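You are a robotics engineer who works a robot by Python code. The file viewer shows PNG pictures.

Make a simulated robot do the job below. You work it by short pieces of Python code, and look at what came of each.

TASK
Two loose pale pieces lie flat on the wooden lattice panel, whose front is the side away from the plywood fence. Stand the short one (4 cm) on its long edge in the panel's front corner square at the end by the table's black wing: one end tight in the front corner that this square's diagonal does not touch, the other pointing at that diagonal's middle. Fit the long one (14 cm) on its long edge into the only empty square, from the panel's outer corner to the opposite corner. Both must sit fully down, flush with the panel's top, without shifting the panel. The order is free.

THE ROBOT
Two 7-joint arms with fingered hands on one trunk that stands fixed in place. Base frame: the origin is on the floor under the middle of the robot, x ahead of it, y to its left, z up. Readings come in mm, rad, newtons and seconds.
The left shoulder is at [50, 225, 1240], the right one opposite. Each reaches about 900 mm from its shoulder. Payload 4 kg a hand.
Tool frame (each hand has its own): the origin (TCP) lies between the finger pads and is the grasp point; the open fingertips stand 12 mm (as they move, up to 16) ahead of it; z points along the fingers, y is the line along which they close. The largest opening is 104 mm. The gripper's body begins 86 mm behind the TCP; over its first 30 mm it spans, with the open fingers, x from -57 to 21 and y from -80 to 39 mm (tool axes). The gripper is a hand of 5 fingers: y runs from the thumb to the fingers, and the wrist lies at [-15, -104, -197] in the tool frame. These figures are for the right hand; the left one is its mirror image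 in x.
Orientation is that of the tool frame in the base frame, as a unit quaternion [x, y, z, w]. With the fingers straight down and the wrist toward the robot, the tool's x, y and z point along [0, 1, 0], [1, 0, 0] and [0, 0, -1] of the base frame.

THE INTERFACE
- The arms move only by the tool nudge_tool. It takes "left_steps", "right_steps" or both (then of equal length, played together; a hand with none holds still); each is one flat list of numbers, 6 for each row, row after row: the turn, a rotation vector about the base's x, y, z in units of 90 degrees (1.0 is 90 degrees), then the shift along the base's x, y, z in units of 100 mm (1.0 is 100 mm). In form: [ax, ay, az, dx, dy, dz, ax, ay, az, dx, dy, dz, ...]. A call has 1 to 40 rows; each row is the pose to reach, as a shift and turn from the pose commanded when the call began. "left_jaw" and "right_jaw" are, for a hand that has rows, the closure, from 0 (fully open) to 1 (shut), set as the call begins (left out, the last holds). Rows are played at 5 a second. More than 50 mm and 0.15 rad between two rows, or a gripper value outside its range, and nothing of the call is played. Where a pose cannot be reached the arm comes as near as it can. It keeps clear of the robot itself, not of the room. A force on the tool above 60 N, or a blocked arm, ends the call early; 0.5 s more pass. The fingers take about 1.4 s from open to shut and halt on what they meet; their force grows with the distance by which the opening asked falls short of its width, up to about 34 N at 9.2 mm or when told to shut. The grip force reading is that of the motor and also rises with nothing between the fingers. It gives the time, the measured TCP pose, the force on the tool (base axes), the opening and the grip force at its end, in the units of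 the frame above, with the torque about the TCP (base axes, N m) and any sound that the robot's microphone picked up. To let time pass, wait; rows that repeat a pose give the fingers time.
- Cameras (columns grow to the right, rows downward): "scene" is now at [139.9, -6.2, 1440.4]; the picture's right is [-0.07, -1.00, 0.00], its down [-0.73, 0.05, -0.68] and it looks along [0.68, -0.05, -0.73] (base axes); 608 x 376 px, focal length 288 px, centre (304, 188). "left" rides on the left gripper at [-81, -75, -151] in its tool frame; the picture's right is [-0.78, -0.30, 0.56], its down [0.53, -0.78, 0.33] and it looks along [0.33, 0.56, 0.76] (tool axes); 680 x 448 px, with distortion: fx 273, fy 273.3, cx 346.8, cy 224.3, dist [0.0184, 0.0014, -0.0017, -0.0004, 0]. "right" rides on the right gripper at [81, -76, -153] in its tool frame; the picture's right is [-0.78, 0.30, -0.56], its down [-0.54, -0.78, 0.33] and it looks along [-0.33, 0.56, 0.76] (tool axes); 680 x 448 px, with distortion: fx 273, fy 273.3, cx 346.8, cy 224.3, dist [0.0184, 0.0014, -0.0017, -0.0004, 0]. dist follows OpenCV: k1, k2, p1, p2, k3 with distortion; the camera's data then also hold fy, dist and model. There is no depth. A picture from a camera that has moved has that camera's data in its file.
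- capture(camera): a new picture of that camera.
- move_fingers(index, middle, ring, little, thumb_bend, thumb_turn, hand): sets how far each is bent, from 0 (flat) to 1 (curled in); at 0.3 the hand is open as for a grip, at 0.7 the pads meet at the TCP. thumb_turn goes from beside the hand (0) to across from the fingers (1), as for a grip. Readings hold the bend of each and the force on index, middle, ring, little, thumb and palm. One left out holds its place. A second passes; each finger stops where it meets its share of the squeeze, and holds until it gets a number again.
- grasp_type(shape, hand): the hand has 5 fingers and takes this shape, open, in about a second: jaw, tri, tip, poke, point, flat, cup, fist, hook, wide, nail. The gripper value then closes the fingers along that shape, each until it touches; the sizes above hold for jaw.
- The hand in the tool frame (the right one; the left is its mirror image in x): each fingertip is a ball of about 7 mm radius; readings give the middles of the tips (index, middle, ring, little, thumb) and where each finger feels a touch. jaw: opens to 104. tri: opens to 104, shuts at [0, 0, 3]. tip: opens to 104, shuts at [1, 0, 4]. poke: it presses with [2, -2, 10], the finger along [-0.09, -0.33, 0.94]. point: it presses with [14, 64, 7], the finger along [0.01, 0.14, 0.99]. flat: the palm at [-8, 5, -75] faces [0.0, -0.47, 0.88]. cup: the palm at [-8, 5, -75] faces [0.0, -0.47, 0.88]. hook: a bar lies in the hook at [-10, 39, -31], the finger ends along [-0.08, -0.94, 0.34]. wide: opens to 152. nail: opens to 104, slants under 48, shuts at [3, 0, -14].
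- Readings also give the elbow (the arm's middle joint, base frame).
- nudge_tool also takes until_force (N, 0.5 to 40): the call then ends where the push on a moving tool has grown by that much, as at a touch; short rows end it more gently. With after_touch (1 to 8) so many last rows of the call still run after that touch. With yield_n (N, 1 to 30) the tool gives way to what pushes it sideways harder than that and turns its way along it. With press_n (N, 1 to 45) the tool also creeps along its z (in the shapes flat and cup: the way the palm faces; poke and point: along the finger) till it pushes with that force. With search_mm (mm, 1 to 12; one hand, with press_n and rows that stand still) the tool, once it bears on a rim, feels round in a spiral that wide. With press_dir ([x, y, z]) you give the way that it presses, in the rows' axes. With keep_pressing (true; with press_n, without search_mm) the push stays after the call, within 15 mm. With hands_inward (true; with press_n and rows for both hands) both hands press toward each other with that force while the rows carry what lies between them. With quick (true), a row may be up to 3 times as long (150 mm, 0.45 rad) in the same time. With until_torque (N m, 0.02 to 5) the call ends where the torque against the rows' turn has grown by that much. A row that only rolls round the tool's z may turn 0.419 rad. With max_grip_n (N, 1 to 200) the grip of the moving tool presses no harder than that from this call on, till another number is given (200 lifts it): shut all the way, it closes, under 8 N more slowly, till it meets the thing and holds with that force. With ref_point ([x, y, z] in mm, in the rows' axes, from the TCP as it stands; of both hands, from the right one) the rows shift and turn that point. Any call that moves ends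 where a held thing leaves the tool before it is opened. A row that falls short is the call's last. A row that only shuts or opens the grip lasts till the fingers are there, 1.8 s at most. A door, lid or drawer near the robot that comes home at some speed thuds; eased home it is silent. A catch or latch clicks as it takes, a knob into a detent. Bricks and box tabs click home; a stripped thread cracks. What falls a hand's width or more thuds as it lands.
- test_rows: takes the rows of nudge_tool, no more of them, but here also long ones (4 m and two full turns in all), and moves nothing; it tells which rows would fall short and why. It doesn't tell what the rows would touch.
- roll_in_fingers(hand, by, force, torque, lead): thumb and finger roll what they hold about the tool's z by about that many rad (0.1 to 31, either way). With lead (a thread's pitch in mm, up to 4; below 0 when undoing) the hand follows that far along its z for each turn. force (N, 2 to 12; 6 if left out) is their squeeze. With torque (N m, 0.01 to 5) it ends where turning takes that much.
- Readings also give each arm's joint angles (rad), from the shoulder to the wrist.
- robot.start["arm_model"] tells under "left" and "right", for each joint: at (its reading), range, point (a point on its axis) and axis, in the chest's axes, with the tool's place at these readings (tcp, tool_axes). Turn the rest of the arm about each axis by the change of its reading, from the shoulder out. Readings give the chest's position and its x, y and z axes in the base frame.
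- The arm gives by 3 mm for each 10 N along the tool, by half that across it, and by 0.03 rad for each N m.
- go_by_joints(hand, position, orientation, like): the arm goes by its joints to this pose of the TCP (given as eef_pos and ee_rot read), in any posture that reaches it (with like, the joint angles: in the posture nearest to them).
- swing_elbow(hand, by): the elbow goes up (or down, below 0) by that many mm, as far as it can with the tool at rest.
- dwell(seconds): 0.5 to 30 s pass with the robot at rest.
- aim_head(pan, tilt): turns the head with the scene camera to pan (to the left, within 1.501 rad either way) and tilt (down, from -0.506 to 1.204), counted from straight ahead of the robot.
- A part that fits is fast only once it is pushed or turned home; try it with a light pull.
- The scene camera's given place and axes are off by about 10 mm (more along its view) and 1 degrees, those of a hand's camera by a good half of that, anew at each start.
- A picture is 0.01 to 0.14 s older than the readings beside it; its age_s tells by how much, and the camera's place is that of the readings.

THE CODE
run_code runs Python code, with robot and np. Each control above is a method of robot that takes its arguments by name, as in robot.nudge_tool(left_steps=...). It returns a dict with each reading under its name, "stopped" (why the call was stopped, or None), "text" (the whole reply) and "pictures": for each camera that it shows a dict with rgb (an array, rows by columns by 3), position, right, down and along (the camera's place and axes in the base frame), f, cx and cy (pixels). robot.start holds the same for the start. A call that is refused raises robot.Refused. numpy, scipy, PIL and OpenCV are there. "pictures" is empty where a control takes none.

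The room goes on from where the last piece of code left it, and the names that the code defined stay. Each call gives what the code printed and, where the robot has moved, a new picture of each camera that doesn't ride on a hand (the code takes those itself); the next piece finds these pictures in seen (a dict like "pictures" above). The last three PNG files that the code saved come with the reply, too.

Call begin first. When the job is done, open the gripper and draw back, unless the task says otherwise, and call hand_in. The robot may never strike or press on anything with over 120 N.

Request:
begin()

```text
The code runs in /workdir/runs/start0.
t: 0.0
left_eef_pos: [494.7, 405.1, 1103.4]
left_ee_rot: [0.634, 0.773, 0.0, 0.0]
left_wrist_force: [0.0, 0.3, 0.2]
left_torque: [0.0, -0.02, 0.01]
left_opening: 103.5
left_finger_force: 0.1
left_shape: jaw
left_bend: [0.3, 0.3, 0.3, 0.3, 0.3, 0.97]
left_finger forces: [0.1, 0.1, 0.0, 0.0, 0.0, 0.0]
left_fingertips: [[-6.6, 58.1, 3.0], [10.9, 59.7, 3.2], [28.2, 60.0, -0.4], [43.4, 57.2, -19.3], [0.4, -58.8, 1.6]]
left_joint angles: [0.62, 1.208, -0.241, 2.053, 1.03, -1.585, 0.695]
left_elbow: [141.6, 549.1, 1146.1]
right_eef_pos: [618.1, -177.7, 1144.6]
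right_ee_rot: [0.635, 0.773, 0.0, 0.0]
right_wrist_force: [0.2, 0.1, -0.2]
right_torque: [0.04, 0.0, -0.01]
right_opening: 103.8
right_finger_force: 0.1
right_shape: jaw
right_bend: [0.3, 0.3, 0.3, 0.3, 0.3, 0.97]
right_finger forces: [0.0, 0.0, 0.0, 0.0, 0.1, 0.0]
right_fingertips: [[6.5, 58.8, 3.5], [-10.5, 59.1, 4.0], [-27.7, 59.3, -0.5], [-43.6, 57.5, -19.1], [-1.2, -59.3, 2.3]]
right_joint angles: [1.278, 0.644, -0.843, 1.696, 0.969, -1.611, 0.586]
right_elbow: [330.2, -422.9, 1168.5]
chest position: [0.1, 0.6, 1240.2]
chest axes: [[1.0, 0.0, 0.0], [0.0, 1.0, 0.0], [0.0, 0.0, 1.0]]
head pan, tilt: [-0.068, 0.817]
at 0 s; pictures: scene
```

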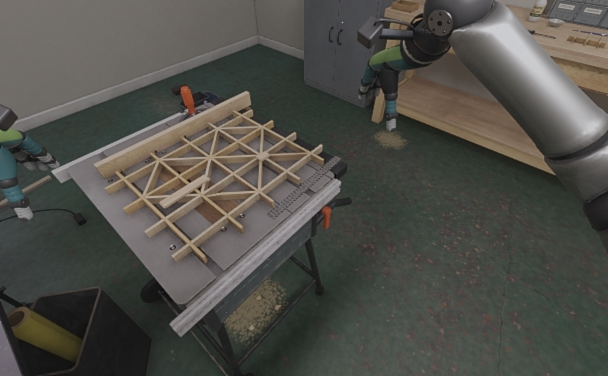

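```python
from PIL import Image
import cv2, json
print(robot.start.keys())
print(robot.start['arm_model'])
def save(p,name,sc=1,box=None):
    im=Image.fromarray(p['rgb'])
    if box: im=im.crop(box)
    im=im.resize((int(im.width*sc),int(im.height*sc)),Image.LANCZOS)
    im.save(name)
s=robot.start['pictures']['scene']
print({k:v for k,v in s.items() if k!='rgb'})
save(s,'s.png',4,(40,70,370,340))
r=robot.capture(camera='right'); l=robot.capture(camera='left')
print(r.keys())
print({k:v for k,v in r['pictures']['right'].items() if k!='rgb'})
save(r['pictures']['right'],'r.png',1.5);save(l['pictures']['left'],'l.png',1.5)
```

```text
dict_keys(['stopped', 'text', 't', 'left_eef_pos', 'left_ee_rot', 'left_wrist_force', 'left_torque', 'left_opening', 'left_finger_force', 'left_shape', 'left_bend', 'left_finger forces', 'left_fingertips', 'left_joint angles', 'left_elbow', 'right_eef_pos', 'right_ee_rot', 'right_wrist_force', 'right_torque', 'right_opening', 'right_finger_force', 'right_shape', 'right_bend', 'right_finger forces', 'right_fingertips', 'right_joint angles', 'right_elbow', 'chest position', 'chest axes', 'head pan, tilt', 'pictures', 'arm_model'])
{'left': {'at': [0.62029, 1.20759, -0.24086, 2.05321, 1.02974, -1.58458, 0.69412], 'range': [[-1.15192, 2.96706], [-0.40143, 2.56563], [-2.56563, 2.56563], [0.03491, 2.51327], [-2.86234, 2.86234], [-2.00713, 2.00713], [-3.00197, 3.00197]], 'point': [[50.0, 155.0, 0.0], [50.0, 225.0, 0.0], [71.7, 323.2, -30.3], [140.7, 550.5, -93.5], [228.8, 512.5, -45.1], [390.2, 398.4, 61.2], [422.6, 404.8, 17.2]], 'axis': [[0.0, -1.0, 0.0], [0.8137, 0.0, 0.5813], [-0.2065, -0.9348, 0.289], [0.3336, -0.345, -0.8773], [-0.719, 0.5087, -0.4735], [-0.3507, -0.8538, -0.3848], [-0.59, -0.1176, 0.7988]], 'slides': [False, False, False, False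, False, False, False], 'tcp': [495.5, 404.1, -136.1], 'tool_axes': [[-0.1956, 0.9807, -0.0001], [0.9807, 0.1956, -0.0003], [-0.0003, -0.0002, -1.0]]}, 'right': {'at': [1.27776, 0.64333, -0.84299, 1.69594, 0.96936, -1.61076, 0.58713], 'range': [[-1.15192, 2.96706], [-0.40143, 2.56563], [-2.56563, 2.56563], [0.03491, 2.51327], [-2.86234, 2.86234], [-2.00713, 2.00713], [-3.00197, 3.00197]], 'point': [[50.0, -155.0, 0.0], [50.0, -225.0, 0.0], [130.4, -288.0, -24.3], [330.5, -423.0, -70.7], [402.2, -362.9, -17.8], [519.0, -213.1, 101.6], [551.5, -206.7, 57.7]], 'axis': [[0.0, -1.0, 0.0], [-0.2889, 0.0, -0.9574], [0.766, -0.5999, -0.2311], [-0.1664, -0.5323, 0.8301], [0.5205, 0.6676, 0.5324], [0.5964, -0.7304, 0.3328], [0.5898, 0.1175, -0.7989]], 'slides': [False, False, False, False, False, False, False], 'tcp': [618.4, -178.0, -95.7], 'tool_axes': [[-0.1949, 0.9808, 0.0004], [0.9808, 0.1949, -0.0005], [-0.0006, 0.0003, -1.0]]}}
{'position': array([ 139.9,   -6.2, 1440.4]), 'right': array([-0.0683, -0.9977,  0.    ]), 'down': array([-0.7276,  0.0498, -0.6842]), 'along': array([ 0.6826, -0.0467, -0.7293]), 'f': 288.5, 'cx': 304.0, 'cy': 188.0, 'age_s': 0.04}
dict_keys(['stopped', 'text', 'taken', 'pictures'])
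{'position': array([ 526.1, -113. , 1296.8]), 'right': array([ 0.4423, -0.704 ,  0.5557]), 'down': array([-0.6584, -0.6755, -0.3318]), 'along': array([ 0.609 , -0.2191, -0.7623]), 'f': 273.0, 'cx': 346.8, 'cy': 224.3, 'fy': 273.3, 'dist': array([ 0.0184,  0.0014, -0.0017, -0.0004,  0.    ]), 'model': 'radial', 'age_s': 0.033}
at 0 s; pictures: s.png, r.png, l.png
```

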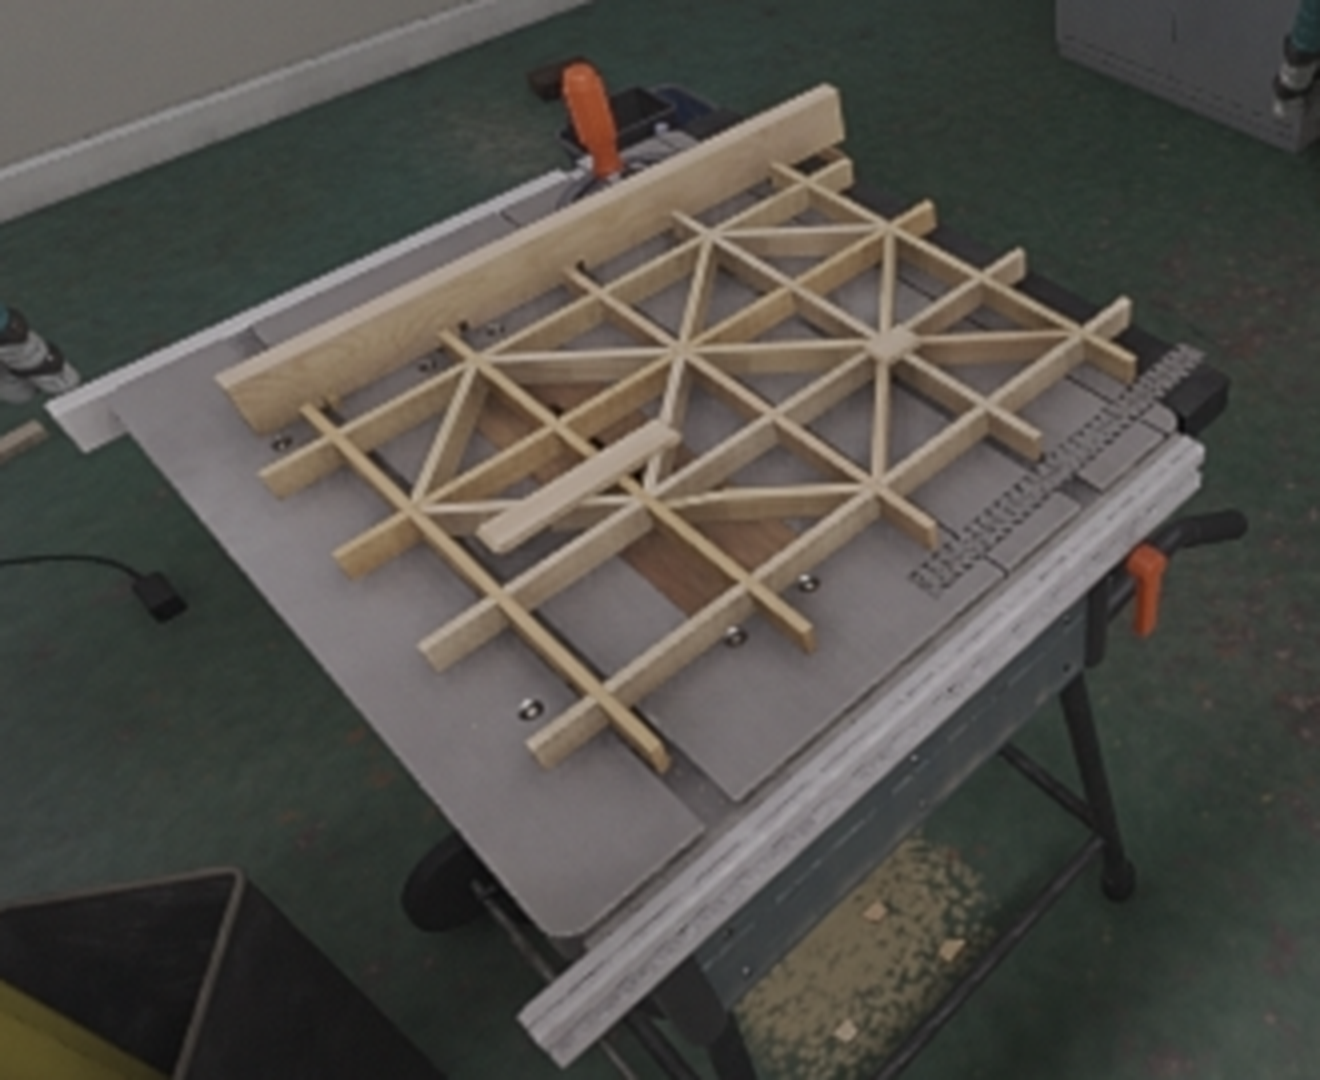

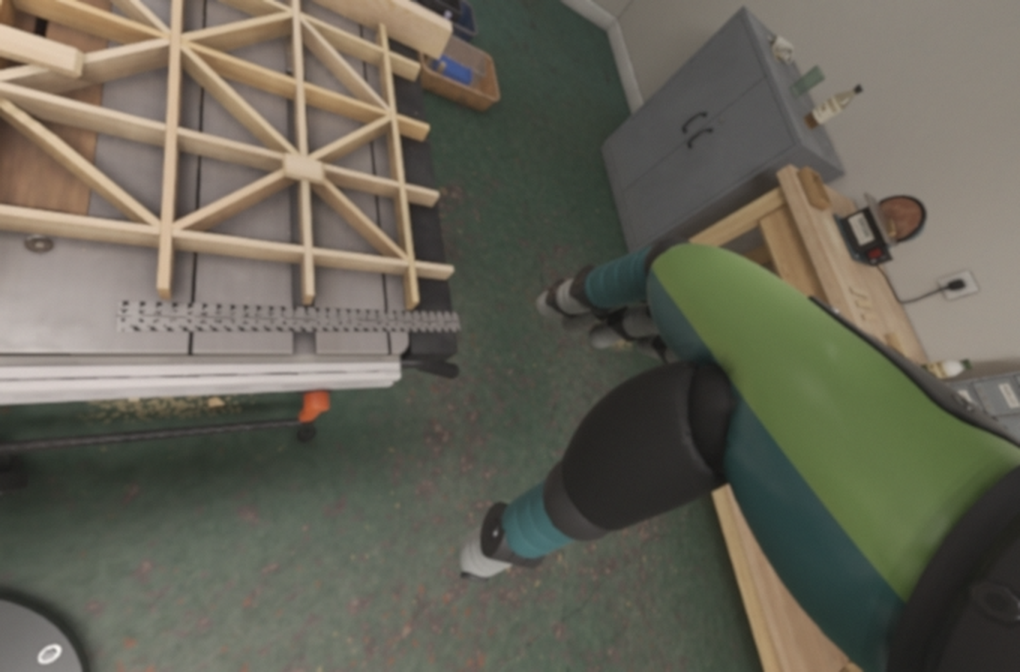

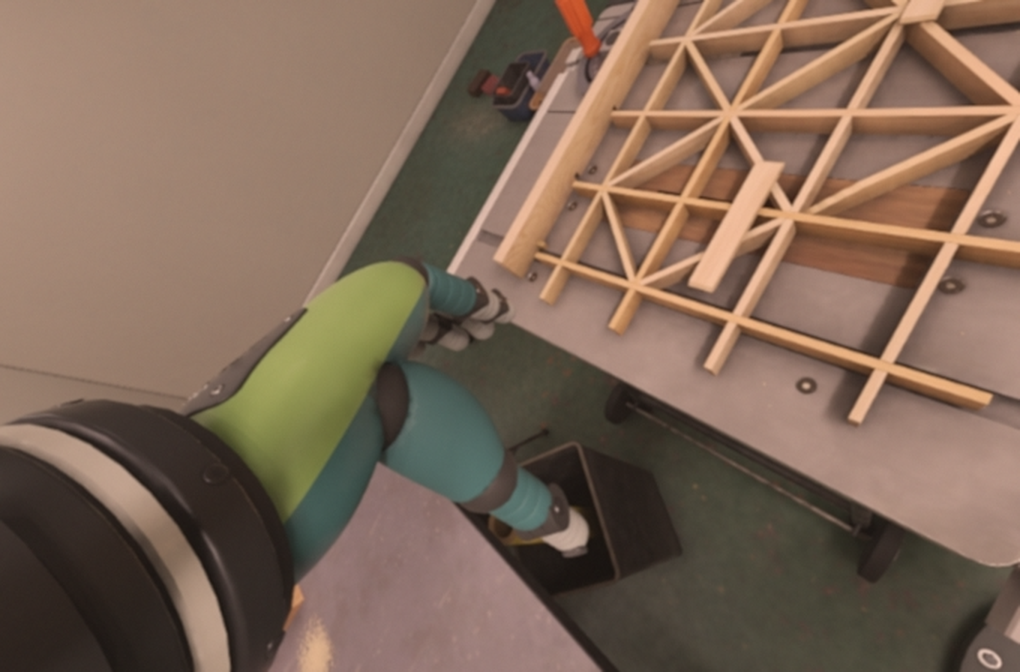

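```python
from scipy.spatial.transform import Rotation as Rot
from scipy.optimize import least_squares
np.set_printoptions(precision=2,suppress=True,linewidth=150)
def KD(p):
    K=np.array([[p['f'],0,p['cx']],[0,p.get('fy',p['f']),p['cy']],[0,0,1.]])
    return K,np.array(p.get('dist',np.zeros(5)),float)
def camR(p):
    M=np.array([p['right'],p['down'],p['along']]).T
    u,_,vt=np.linalg.svd(M); return u@vt
def ray(p,uv):
    K,D=KD(p); x=cv2.undistortPoints(np.array([[uv]],float),K,D)[0,0]
    d=camR(p)@np.array([x[0],x[1],1]); return np.array(p['position'],float),d/np.linalg.norm(d)
def proj(p,X):
    K,D=KD(p); X=np.atleast_2d(X).astype(float); Xc=(X-p['position'])@camR(p)
    return cv2.projectPoints(Xc,np.zeros(3),np.zeros(3),K,D)[0][:,0]
def onz(p,uv,z):
    o,d=ray(p,uv); return o+d*(z-o[2])/d[2]
def tri(obs):
    A=np.zeros((3,3));b=np.zeros(3)
    for p,uv in obs:
        o,d=ray(p,uv); M=np.eye(3)-np.outer(d,d);A+=M;b+=M@o
    X=np.linalg.solve(A,b)
    return X,[np.round(proj(p,X)[0]-uv,1) for p,uv in obs]
R0=r['pictures']['right'];L0=l['pictures']['left'];S0=s
sc=lambda u,v:(40+u/4,70+v/4)
h=lambda u,v:(u/1.5,v/1.5)
print(tri([(S0,sc(680,350)),(R0,h(176,41)),(L0,h(729,114))]))
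print(tri([(S0,sc(775,415)),(R0,h(171,129)),(L0,h(848,113))]))
print(tri([(S0,sc(875,487)),(R0,h(166,228)),(L0,h(1019,111))]))
print(tri([(S0,sc(600,692)),(L0,h(884,367))]))
print(tri([(S0,sc(645,497)),(L0,h(793,215))]))
print(tri([(S0,sc(1080,335)),(R0,h(411,262))]))
print(tri([(S0,sc(985,402)),(R0,h(307,250))]))
print(tri([(S0,sc(710,235)),(R0,h(296,14)),(L0,h(688,39))]))
```

```text
(array([820.32, 233.02, 877.06]), [array([-1.2, -2.1]), array([0. , 5.6]), array([-0.3,  0.2])])
(array([745.89, 158.11, 875.2 ]), [array([-2.1, -2. ]), array([2. , 5.5]), array([1. , 0.6])])
(array([673.7 ,  85.52, 871.61]), [array([-2.4, -1.8]), array([3.3, 4.3]), array([2.3, 1.7])])
(array([526.13, 232.9 , 862.17]), [array([ 0.6, -0.9]), array([-0.6,  2. ])])
(array([674.87, 231.35, 868.57]), [array([ 0.4, -1.1]), array([-0.1,  2.3])])
(array([845.12, -69.49, 848.29]), [array([-1.3, -0.7]), array([0.7, 2.4])])
(array([747.75,   6.89, 872.03]), [array([-1.2, -0.9]), array([0.8, 2.8])])
(array([967.6 , 229.48, 878.14]), [array([-0.8, -2.3]), array([-1.7,  6.4]), array([-1.3, -1.1])])
at 0 s; pictures: none, as the robot has not moved
```

```python
import time, pickle
ST={k:v for k,v in robot.start.items()}
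def upd(r):
    for k,v in r.items():
        if k!='pictures': ST[k]=v
    return r
def pose(hd): return np.array(ST[hd+'_eef_pos'],float),Rot.from_quat(ST[hd+'_ee_rot'])
CMD={hd:pose(hd) for hd in('left','right')}
def mkR(y,z):
    z=np.array(z,float);z/=np.linalg.norm(z);y=np.array(y,float);y-=z*(y@z);y/=np.linalg.norm(y)
    return Rot.from_matrix(np.array([np.cross(y,z),y,z]).T)
def rows_to(hd,p,R,step=35,astep=0.11,n=None,base=None):
    p0,R0_=base or CMD[hd]
    dp=np.array(p,float)-p0; rv=(R*R0_.inv()).as_rotvec()
    if n is None: n=max(1,int(np.ceil(max(np.linalg.norm(dp)/step,np.linalg.norm(rv)/astep))))
    return [np.r_[rv*(i/n)/(np.pi/2),dp*(i/n)/100] for i in range(1,n+1)]
flat=lambda rows:[float(x) for r_ in rows for x in r_]
def brief(hd):
    p,R=pose(hd)
    print(hd,'t',ST['t'],'p',p,'err',p-CMD[hd][0],'aerr',np.degrees((R*CMD[hd][1].inv()).as_rotvec()),'F',ST[hd+'_wrist_force'],'open',ST[hd+'_opening'],'ff',ST.get(hd+'_finger forces'),'stop',ST['stopped'])
def goto(hd,p=None,R=None,step=35,astep=0.11,hold=0,jaw=None,quiet=False,n=None,**kw):
    if p is None:p=CMD[hd][0]
    if R is None:R=CMD[hd][1]
    rows=rows_to(hd,p,R,step,astep,n); rows+= [rows[-1]]*hold
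    assert len(rows)<=40,len(rows)
    a={hd+'_steps':flat(rows)}
    if jaw is not None:a[hd+'_jaw']=jaw
    r=upd(robot.nudge_tool(**a,**kw))
    CMD[hd]=(np.array(p,float),R)
    if not quiet or r['stopped']: brief(hd)
    pm,Rm=pose(hd)
    if r['stopped'] or np.linalg.norm(pm-CMD[hd][0])>4 or 'press_n' in kw: CMD[hd]=pose(hd)
    return r
def test(hd,p,R):
    r=robot.test_rows(**{hd+'_steps':flat(rows_to(hd,p,R))}); return r['text']
VIEWS=[]
def cap(cam):
    p=robot.capture(camera=cam)['pictures'][cam]; p=dict(p); p['cam']=cam
    p['poses']={hd:pose(hd) for hd in('left','right')}
    p['tips']={hd:np.array(ST[hd+'_fingertips']) for hd in('left','right')}
    VIEWS.append(p); p['id']=len(VIEWS)-1; return p
# arm model
AM=robot.start['arm_model']; CH=np.array([0.1,0.6,1240.2])
def fk(hd,q):
    m=AM[hd]; Rt=np.eye(3); t=np.zeros(3); pts=[]
    for i in range(7):
        a=np.array(m['axis'][i]);a=a/np.linalg.norm(a);c=np.array(m['point'][i])
        pts.append(Rt@c+t+CH)
        Ri=Rot.from_rotvec(a*(q[i]-m['at'][i])).as_matrix()
        t=Rt@(c-Ri@c)+t; Rt=Rt@Ri
    return Rt@np.array(m['tcp'])+t+CH, Rot.from_matrix(Rt@np.array(m['tool_axes']).T), np.array(pts)
def ik(hd,p,R,q0=None,w=0.3):
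    m=AM[hd]; rg=np.array(m['range']); q0=np.array(ST[hd+'_joint angles'] if q0 is None else q0)
    q0=np.clip(q0,rg[:,0]+.03,rg[:,1]-.03)
    def f(q):
        pp,RR,_=fk(hd,q); return np.r_[pp-p,200*(RR*R.inv()).as_rotvec(),w*(q-q0)]
    s_=least_squares(f,q0,bounds=(rg[:,0]+.02,rg[:,1]-.02))
    return s_.x,np.linalg.norm(s_.fun[:6]),np.min(np.minimum(s_.x-rg[:,0],rg[:,1]-s_.x))
Rdown=mkR([1,0,0],[0,0,-1])
Rz=lambda d:Rot.from_euler('z',d,degrees=True)
Rx=lambda d:Rot.from_euler('x',d,degrees=True)
Ry=lambda d:Rot.from_euler('y',d,degrees=True)
print(onz(L0,h(702,284),878),onz(L0,h(771,163),878),onz(R0,h(303,165),878))
print(test('left',[600,320,1000],Rdown))
goto('left',[600,320,1000],Rdown)
p=cap('left');save(p,'a.png',2)
```

```text
[644.22 320.13 878.  ] [735.41 224.95 878.  ] [822.53  83.19 878.  ]
every row is in reach
left fingertips at the last pose, as now bent (base frame): [[659.0, 313.0, 997.0], [660.0, 330.0, 996.0], [661.0, 347.0, 1000.0], [658.0, 362.0, 1019.0], [542.0, 319.0, 999.0]]
left t 1.5 p [ 599.9  318.4 1000.8] err [-0.1 -1.6  0.8] aerr [-0.24  0.24  0.  ] F [0.2, 0.2, 0.3] open 103.7 ff [0.1, 0.1, 0.0, 0.1, 0.0, 0.0] stop None
at 2 s; pictures: scene, a.png
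```

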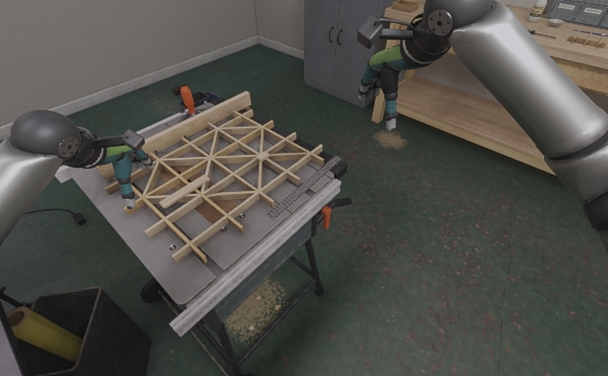

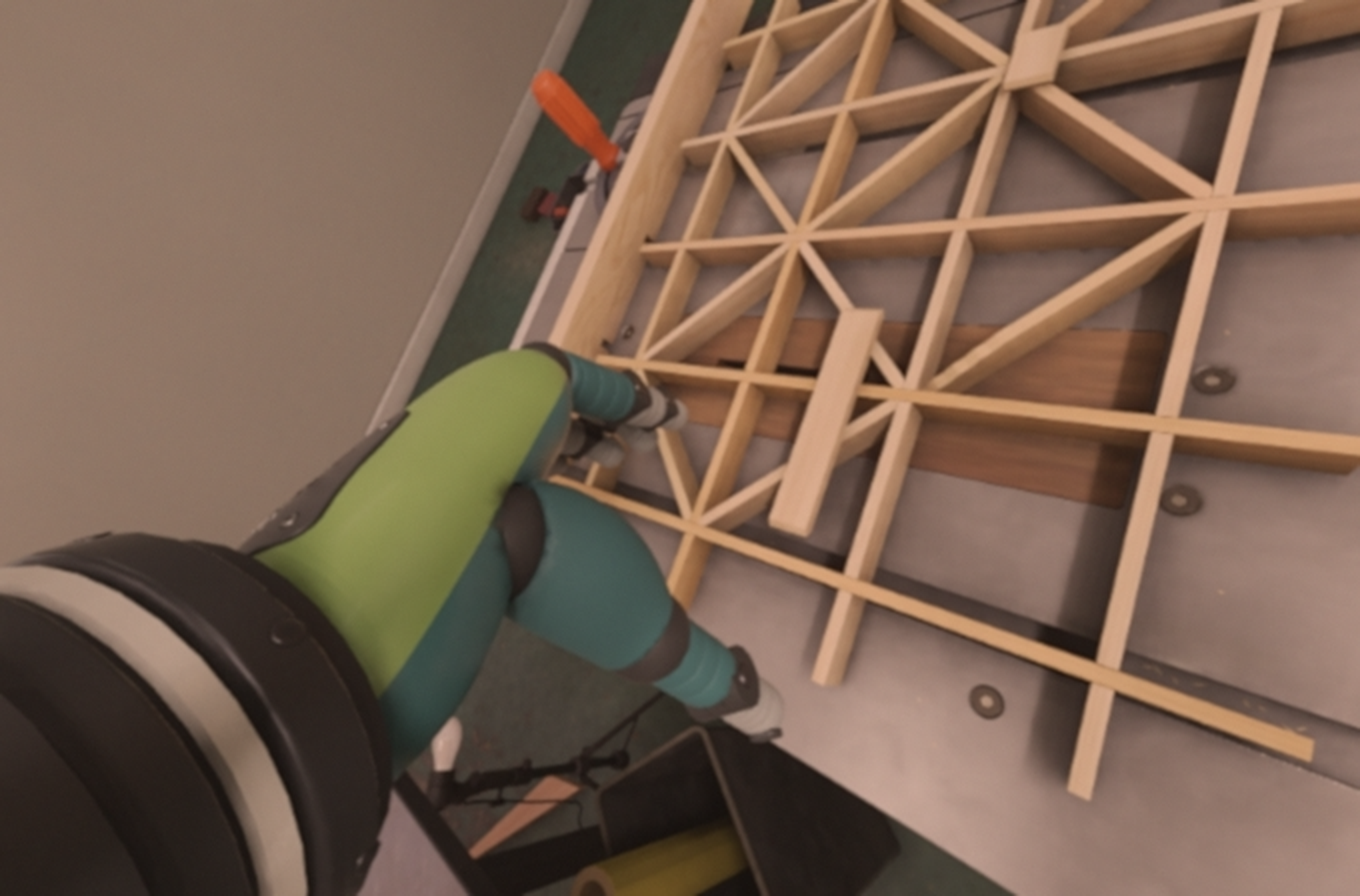

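```python
plan=[([590,300,950],Rz(20)*Rdown),([640,290,950],Rz(-40)*Rdown),([610,220,950],Rz(-80)*Rdown),([700,190,960],Rz(-10)*Ry(-15)*Rdown),([770,110,960],Rz(-15)*Ry(-25)*Rdown),([640,300,1000],Rdown)]
q=None
for p_,R_ in plan:
    q,e,mg=ik('left',np.array(p_),R_,q); print(q,e,mg,fk('left',q)[2][3])
```

```text
[ 0.66  0.74 -0.58  1.82  0.46 -1.55  0.9 ] 0.00038382316438755255 0.45816152093761353 [ 226.99  452.24 1039.55]
[ 0.77  0.65 -0.44  1.4   1.1  -1.33 -0.44] 0.0013091001850609085 0.6802448554870815 [ 260.11  431.24 1049.08]
[ 0.87  0.53 -0.51  1.26  1.34 -1.58 -1.03] 0.0005541782288400321 0.4245991270035905 [ 296.26  394.42 1056.29]
[ 0.62  0.22 -0.23  1.54  0.3  -1.19  0.08] 0.0013039982719052854 0.6254869470629774 [265.99 298.86 973.85]
[ 0.73  0.09 -0.3   1.26  0.27 -0.86  0.02] 0.00027750809077688984 0.4905460432032438 [297.62 250.86 993.19]
[ 0.69  0.37 -0.12  1.63  0.37 -1.63  0.13] 0.00038195568387452934 0.3816415620382061 [272.7  350.4  999.79]
at 2 s; pictures: none, as the robot has not moved
```

```python
def montage(ims,name,cols=2):
    H=max(i.shape[0] for i in ims);W=max(i.shape[1] for i in ims)
    rows=(len(ims)+cols-1)//cols; M=np.zeros((rows*H,cols*W,3),np.uint8)
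    for k,i in enumerate(ims): M[k//cols*H:k//cols*H+i.shape[0],k%cols*W:k%cols*W+i.shape[1]]=i
    Image.fromarray(M).save(name)
ps=[]
for p_,R_ in plan[:5]:
    goto('left',p_,R_,hold=2); ps.append(cap('left')); print(ST['left_elbow'],ST['left_joint angles'])
montage([p['rgb'] for p in ps[:4]],'a.png'); save(ps[4],'b.png',2)
```

```text
left t 3.0 p [590.5 299.7 950.3] err [ 0.5 -0.3  0.3] aerr [ 0.03 -0.16  0.04] F [-0.6, 0.0, -0.8] open 103.7 ff [0.1, 0.0, 0.0, 0.1, 0.1, 0.1] stop None
[227.9, 453.8, 1041.9] [0.668, 0.738, -0.592, 1.819, 0.464, -1.548, 0.904]
left t 5.5 p [639.7 289.  951.2] err [-0.3 -1.   1.2] aerr [ 0.15 -0.06 -0.1 ] F [0.6, 0.4, -0.1] open 103.7 ff [0.0, 0.1, 0.1, 0.0, 0.0, 0.0] stop None
[259.1, 448.3, 1071.2] [0.84, 0.737, -0.611, 1.391, 1.206, -1.234, -0.396]
left t 7.5 p [609.1 217.9 949.5] err [-0.9 -2.1 -0.5] aerr [-0.1  -0.12 -0.02] F [0.3, -0.7, 0.0] open 103.7 ff [0.0, 0.0, 0.0, 0.0, 0.1, 0.0] stop None
[297.1, 415.9, 1076.6] [0.932, 0.604, -0.67, 1.262, 1.466, -1.485, -1.016]
left t 10.3 p [700.1 188.8 961.6] err [ 0.1 -1.2  1.6] aerr [ 0.02 -0.02 -0.15] F [0.5, 0.7, -0.2] open 103.7 ff [0.1, 0.0, 0.1, 0.0, 0.1, 0.1] stop None
[277.2, 381.0, 1025.7] [0.757, 0.494, -0.607, 1.539, 0.473, -1.077, 0.394]
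left t 11.6 p [770.3 109.9 959.8] err [ 0.3 -0.1 -0.2] aerr [0.3  0.08 0.16] F [0.6, -0.2, -0.2] open 103.7 ff [0.0, 0.1, 0.1, 0.1, 0.0, 0.0] stop None
[311.6, 313.6, 1026.7] [0.843, 0.291, -0.658, 1.258, 0.367, -0.787, 0.34]
at 12 s; pictures: scene, a.png, b.png
```

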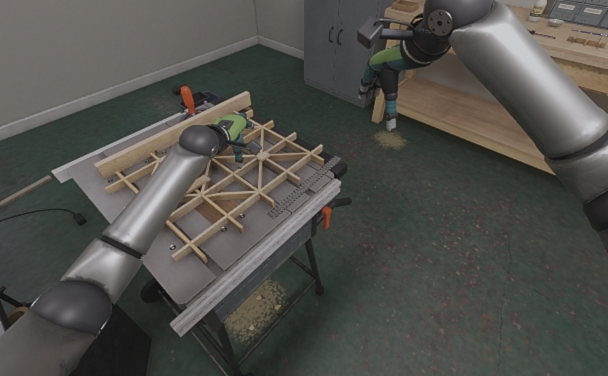

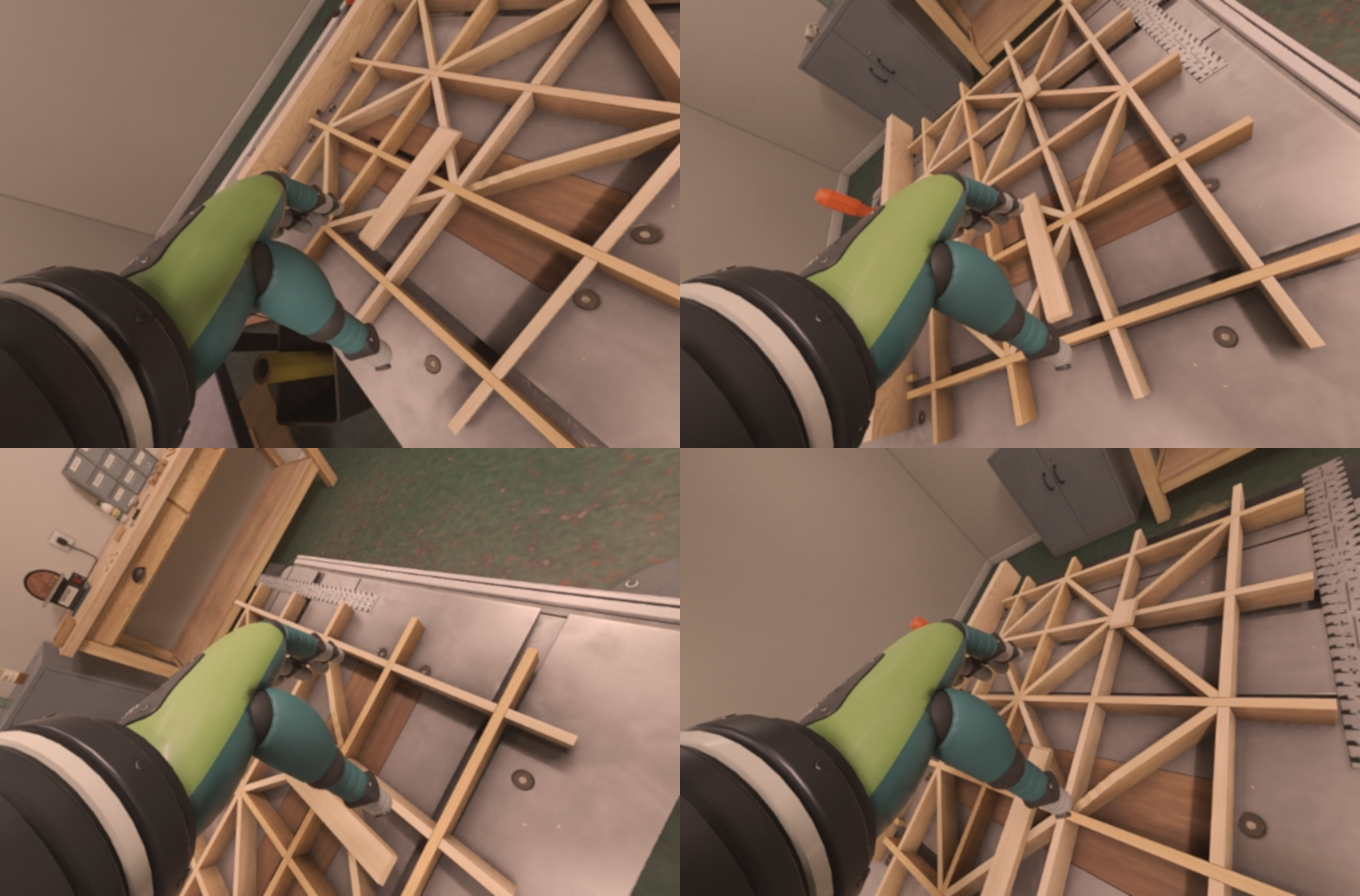

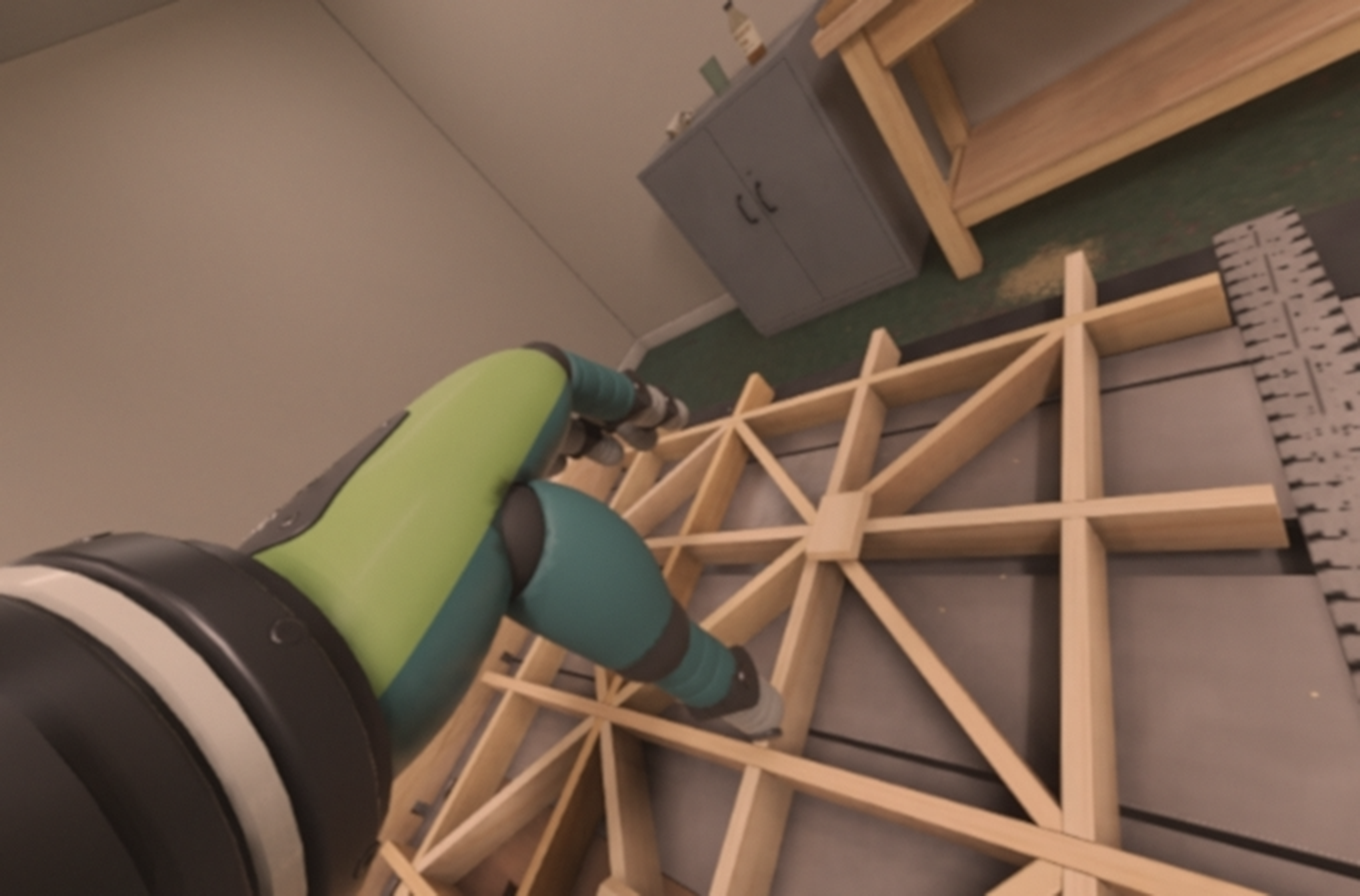

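```python
H2=lambda u,v:((u+.5)/2-.5,(v+.5)/2-.5)
OBS={0:{(0,0):H2(1106,678),(1,0):H2(1165,424),(2,0):H2(1220,204),(0,1):H2(857,588),(1,1):H2(911,396),(2,1):H2(964,225),(0,2):H2(694,527),(1,2):H2(749,377),(2,2):H2(797,237),(2,3):H2(685,246),(3,2):H2(847,106),(3,3):H2(729,131)},
1:{(0,0):(490,376),(1,0):(590,252),(0,1):(387,285),(1,1):(457,189),(2,1):(531,88),(2,2):(432,72),(1,2):(378,153)},
2:{(0,0):(582,274),(1,0):(498,157),(2,0):(444,87),(0,1):(432,325),(1,1):(388,215),(2,1):(364,146)},
3:{(0,0):(501,263),(1,0):(389,217),(0,1):(438,385)},
4:{(2,0):(544,254),(3,0):(552,144),(4,0):(556,68),(2,1):(418,252),(2,2):(336,251)},
5:{(4,0):H2(1074,319),(3,0):H2(1075,509),(2,0):H2(1076,852),(4,1):H2(866,381),(4,2):H2(735,419),(2,1):H2(757,757),(2,2):H2(605,713)}}
MNT={'left':np.zeros(6),'right':np.zeros(6)}
def cor(p,m=None):
    if m is None:m=MNT[p['cam']]
    Rc=camR(p); q=dict(p); q['position']=p['position']+Rc@m[:3]
    Rn=Rc@Rot.from_rotvec(m[3:]/1000).as_matrix(); q['right'],q['down'],q['along']=Rn.T
    return q
def lat(L,a,b,dz=0):
    th=np.radians(L[3]); u=np.array([np.cos(th),np.sin(th),0]); v=np.array([-np.sin(th),np.cos(th),0])
    return L[:3]+np.multiply.outer(a,u)+np.multiply.outer(b,v)+np.multiply.outer(dz,np.array([0,0,1.]))
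def res(x):
    L=x[:6];m=x[6:12];out=[]
    for k,o in OBS.items():
        c=cor(VIEWS[k],m)
        for (i,j),uv in o.items(): out+=list(proj(c,lat(L,i*L[4],j*L[5]))[0]-uv)
    return np.r_[out,m[:3]/8,m[3:]/15]
s_=least_squares(res,np.r_[526,233,870,-45,104,104,np.zeros(6)],loss='soft_l1')
print(s_.x,np.sqrt(np.mean(s_.fun**2)),np.abs(s_.fun).max())
print(np.sqrt(np.diag(np.linalg.inv(s_.jac.T@s_.jac)))*0.6)
LAT=s_.x[:6].copy();MNT['left']=s_.x[6:].copy()
```

```text
[516.89 228.7  876.81 -45.02 107.01 105.93   1.36   3.2  -12.65  -7.18  -4.38  -4.64] 1.535304529643288 5.772942878219851
[0.48 0.52 3.82 0.21 0.62 0.57 2.01 1.23 1.76 2.65 2.69 3.21]
at 12 s; pictures: none, as the robot has not moved
```

```python
def res(x,pr=False):
    L=np.r_[x[:4],0,0];m=x[4:10];A=np.r_[0,x[10:14]];B=np.r_[0,x[14:17]];out=[]
    for k,o in OBS.items():
        c=cor(VIEWS[k],m)
        for (i,j),uv in o.items():
            e=proj(c,lat(L,A[i],B[j]))[0]-uv; out+=list(e)
            if pr and np.abs(e).max()>.8: print(k,i,j,e)
    return np.r_[out,m[:3]/8,m[3:]/15]
s_=least_squares(res,np.r_[526,233,870,-45,np.zeros(6),105,210,315,420,105,210,315],loss='soft_l1')
print(s_.x,np.sqrt(np.mean(s_.fun**2)),np.abs(s_.fun).max());res(s_.x,True)
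print(np.sqrt(np.diag(np.linalg.inv(s_.jac.T@s_.jac)))*0.6)
```

```text
[516.91 228.61 876.33 -45.04   2.37   2.16 -13.42  -8.93  -7.86  -2.58 108.23 214.07 322.47 428.38 105.11 214.11 318.94] 1.3952904951142888 4.797610195478626
0 0 1 [-2.54 -0.54]
0 0 2 [-0.66  1.33]
0 3 2 [-1.03 -0.14]
0 3 3 [0.1  0.97]
1 0 0 [0.47 3.19]
1 1 0 [4.29 1.18]
1 0 1 [-0.82 -1.59]
1 2 1 [1.59 0.24]
1 2 2 [0.9  0.67]
1 1 2 [-0.55 -1.58]
2 0 0 [-2.22 -1.12]
2 1 0 [-2.35  0.48]
2 2 0 [1.55 0.29]
2 0 1 [-0.35 -1.62]
2 1 1 [2.67 0.48]
2 2 1 [ 0.06 -1.07]
3 0 0 [ 1.26 -0.92]
3 1 0 [ 1.09 -0.7 ]
3 0 1 [0.39 2.43]
4 2 0 [-2.91  0.09]
4 3 0 [-3.91 -0.35]
4 4 0 [-2.33 -1.08]
4 2 1 [-4.8  -0.72]
4 2 2 [ 2.29 -1.36]
5 4 0 [-0.16  1.33]
5 3 0 [-0.93 -0.16]
5 2 0 [0.31 1.62]
5 4 1 [0.88 0.05]
5 2 1 [2.46 0.36]
5 2 2 [ 0.76 -1.06]
[0.44 0.51 4.14 0.23 2.08 1.33 1.95 2.71 2.54 3.67 0.72 1.25 2.05 2.92 0.67 1.34 2.01]
at 12 s; pictures: none, as the robot has not moved
```

```python
goto('left',[620,330,980],Rz(-20)*Rdown,hold=2); p6=cap('left')
goto('left',[500,400,1050],Rz(-20)*Rdown,hold=1)
planR=[([640,-40,1000],Rz(15)*Rdown),([700,0,950],Rz(30)*Ry(-15)*Rdown),([760,30,950],Rz(20)*Ry(-28)*Rdown),([600,130,960],Rz(30)*Ry(-5)*Rdown),([560,200,950],Rz(70)*Ry(-5)*Rdown)]
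q=None
for p_,R_ in planR:
    q,e,mg=ik('right',np.array(p_),R_,q); print(q,e,mg,fk('right',q)[2][3])
```

```text
left t 13.7 p [618.5 330.2 982.2] err [-1.5  0.2  2.2] aerr [-0.07  0.09  0.21] F [-0.6, 0.9, -0.3] open 103.7 ff [0.0, 0.0, 0.0, 0.0, 0.0, 0.0] stop None
left t 15.3 p [ 501.3  398.7 1049.5] err [ 1.3 -1.3 -0.5] aerr [-0.07  0.09  0.21] F [-0.2, 0.0, 1.3] open 103.7 ff [0.0, 0.0, 0.0, 0.1, 0.1, 0.0] stop None
[ 1.12  0.37 -1.04  1.55  0.7  -1.39  0.7 ] 0.00023198333654700698 0.619862738580661 [ 353.31 -335.64 1103.91]
[ 1.04  0.33 -1.08  1.34  0.68 -0.86  0.42] 0.00046161594209697895 0.7337737976733958 [ 344.36 -321.93 1076.54]
[ 0.96  0.16 -0.98  1.15  0.22 -0.68  0.68] 0.00067527252266657 0.5591837795981476 [ 342.18 -262.98 1050.25]
[ 1.01  0.05 -1.08  1.43  0.51 -1.26  0.61] 0.0003268347335898248 0.45333175182973956 [ 351.7  -224.95 1061.54]
[ 1.02 -0.06 -1.03  1.22  0.98 -1.11 -0.22] 0.0009867459226511552 0.3403094866723674 [ 351.47 -185.94 1065.33]
at 15 s; pictures: scene
```

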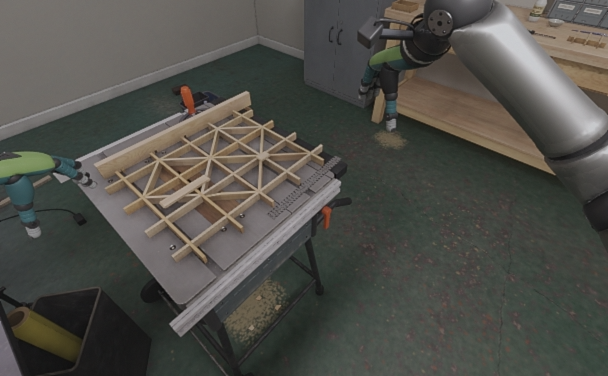

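```python
pr=[]
for p_,R_ in planR:
    goto('right',p_,R_,hold=3); pr.append(cap('right')); print(pr[-1]['id'],ST['right_elbow'],ST['right_joint angles'])
montage([pr[k]['rgb'] for k in (0,1,3,4)],'a.png'); save(pr[2],'b.png',2)
```

```text
right t 17.2 p [ 642.3  -38.5 1000.3] err [2.3 1.5 0.3] aerr [-0.25  0.05 -0.05] F [0.2, -0.1, -0.1] open 103.7 ff [0.1, 0.0, 0.0, 0.0, 0.1, 0.0] stop None
7 [354.8, -329.0, 1101.5] [1.115, 0.361, -1.026, 1.536, 0.693, -1.398, 0.686]
right t 18.7 p [701.6  -0.8 950.3] err [ 1.6 -0.8  0.3] aerr [ 0.03  0.04 -0.16] F [0.6, 0.3, 0.6] open 103.7 ff [0.1, 0.1, 0.1, 0.0, 0.1, 0.1] stop None
8 [341.9, -321.9, 1075.1] [1.03, 0.326, -1.065, 1.337, 0.674, -0.862, 0.41]
right t 20.1 p [762.5  27.  950.8] err [ 2.5 -3.   0.8] aerr [-0.   -0.01 -0.1 ] F [-0.5, -0.2, -0.3] open 103.7 ff [0.0, 0.1, 0.0, 0.0, 0.0, 0.1] stop None
9 [341.2, -263.3, 1050.6] [0.967, 0.157, -0.979, 1.136, 0.227, -0.675, 0.674]
right t 22.0 p [599.1 129.8 960. ] err [-0.9 -0.2  0. ] aerr [-0.15 -0.07  0.09] F [0.1, 0.0, 0.2] open 103.7 ff [0.0, 0.0, 0.0, 0.0, 0.0, 0.0] stop None
10 [354.6, -223.3, 1065.0] [1.019, 0.052, -1.091, 1.424, 0.515, -1.257, 0.614]
right t 24.1 p [561.  200.5 950.3] err [1.  0.5 0.3] aerr [ 0.11 -0.08  0.28] F [0.1, 0.8, -0.3] open 103.7 ff [0.0, 0.1, 0.1, 0.0, 0.0, 0.0] stop None
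11 [361.5, -192.5, 1077.1] [1.065, -0.037, -1.105, 1.213, 1.045, -1.065, -0.192]
at 24 s; pictures: scene, a.png, b.png
```

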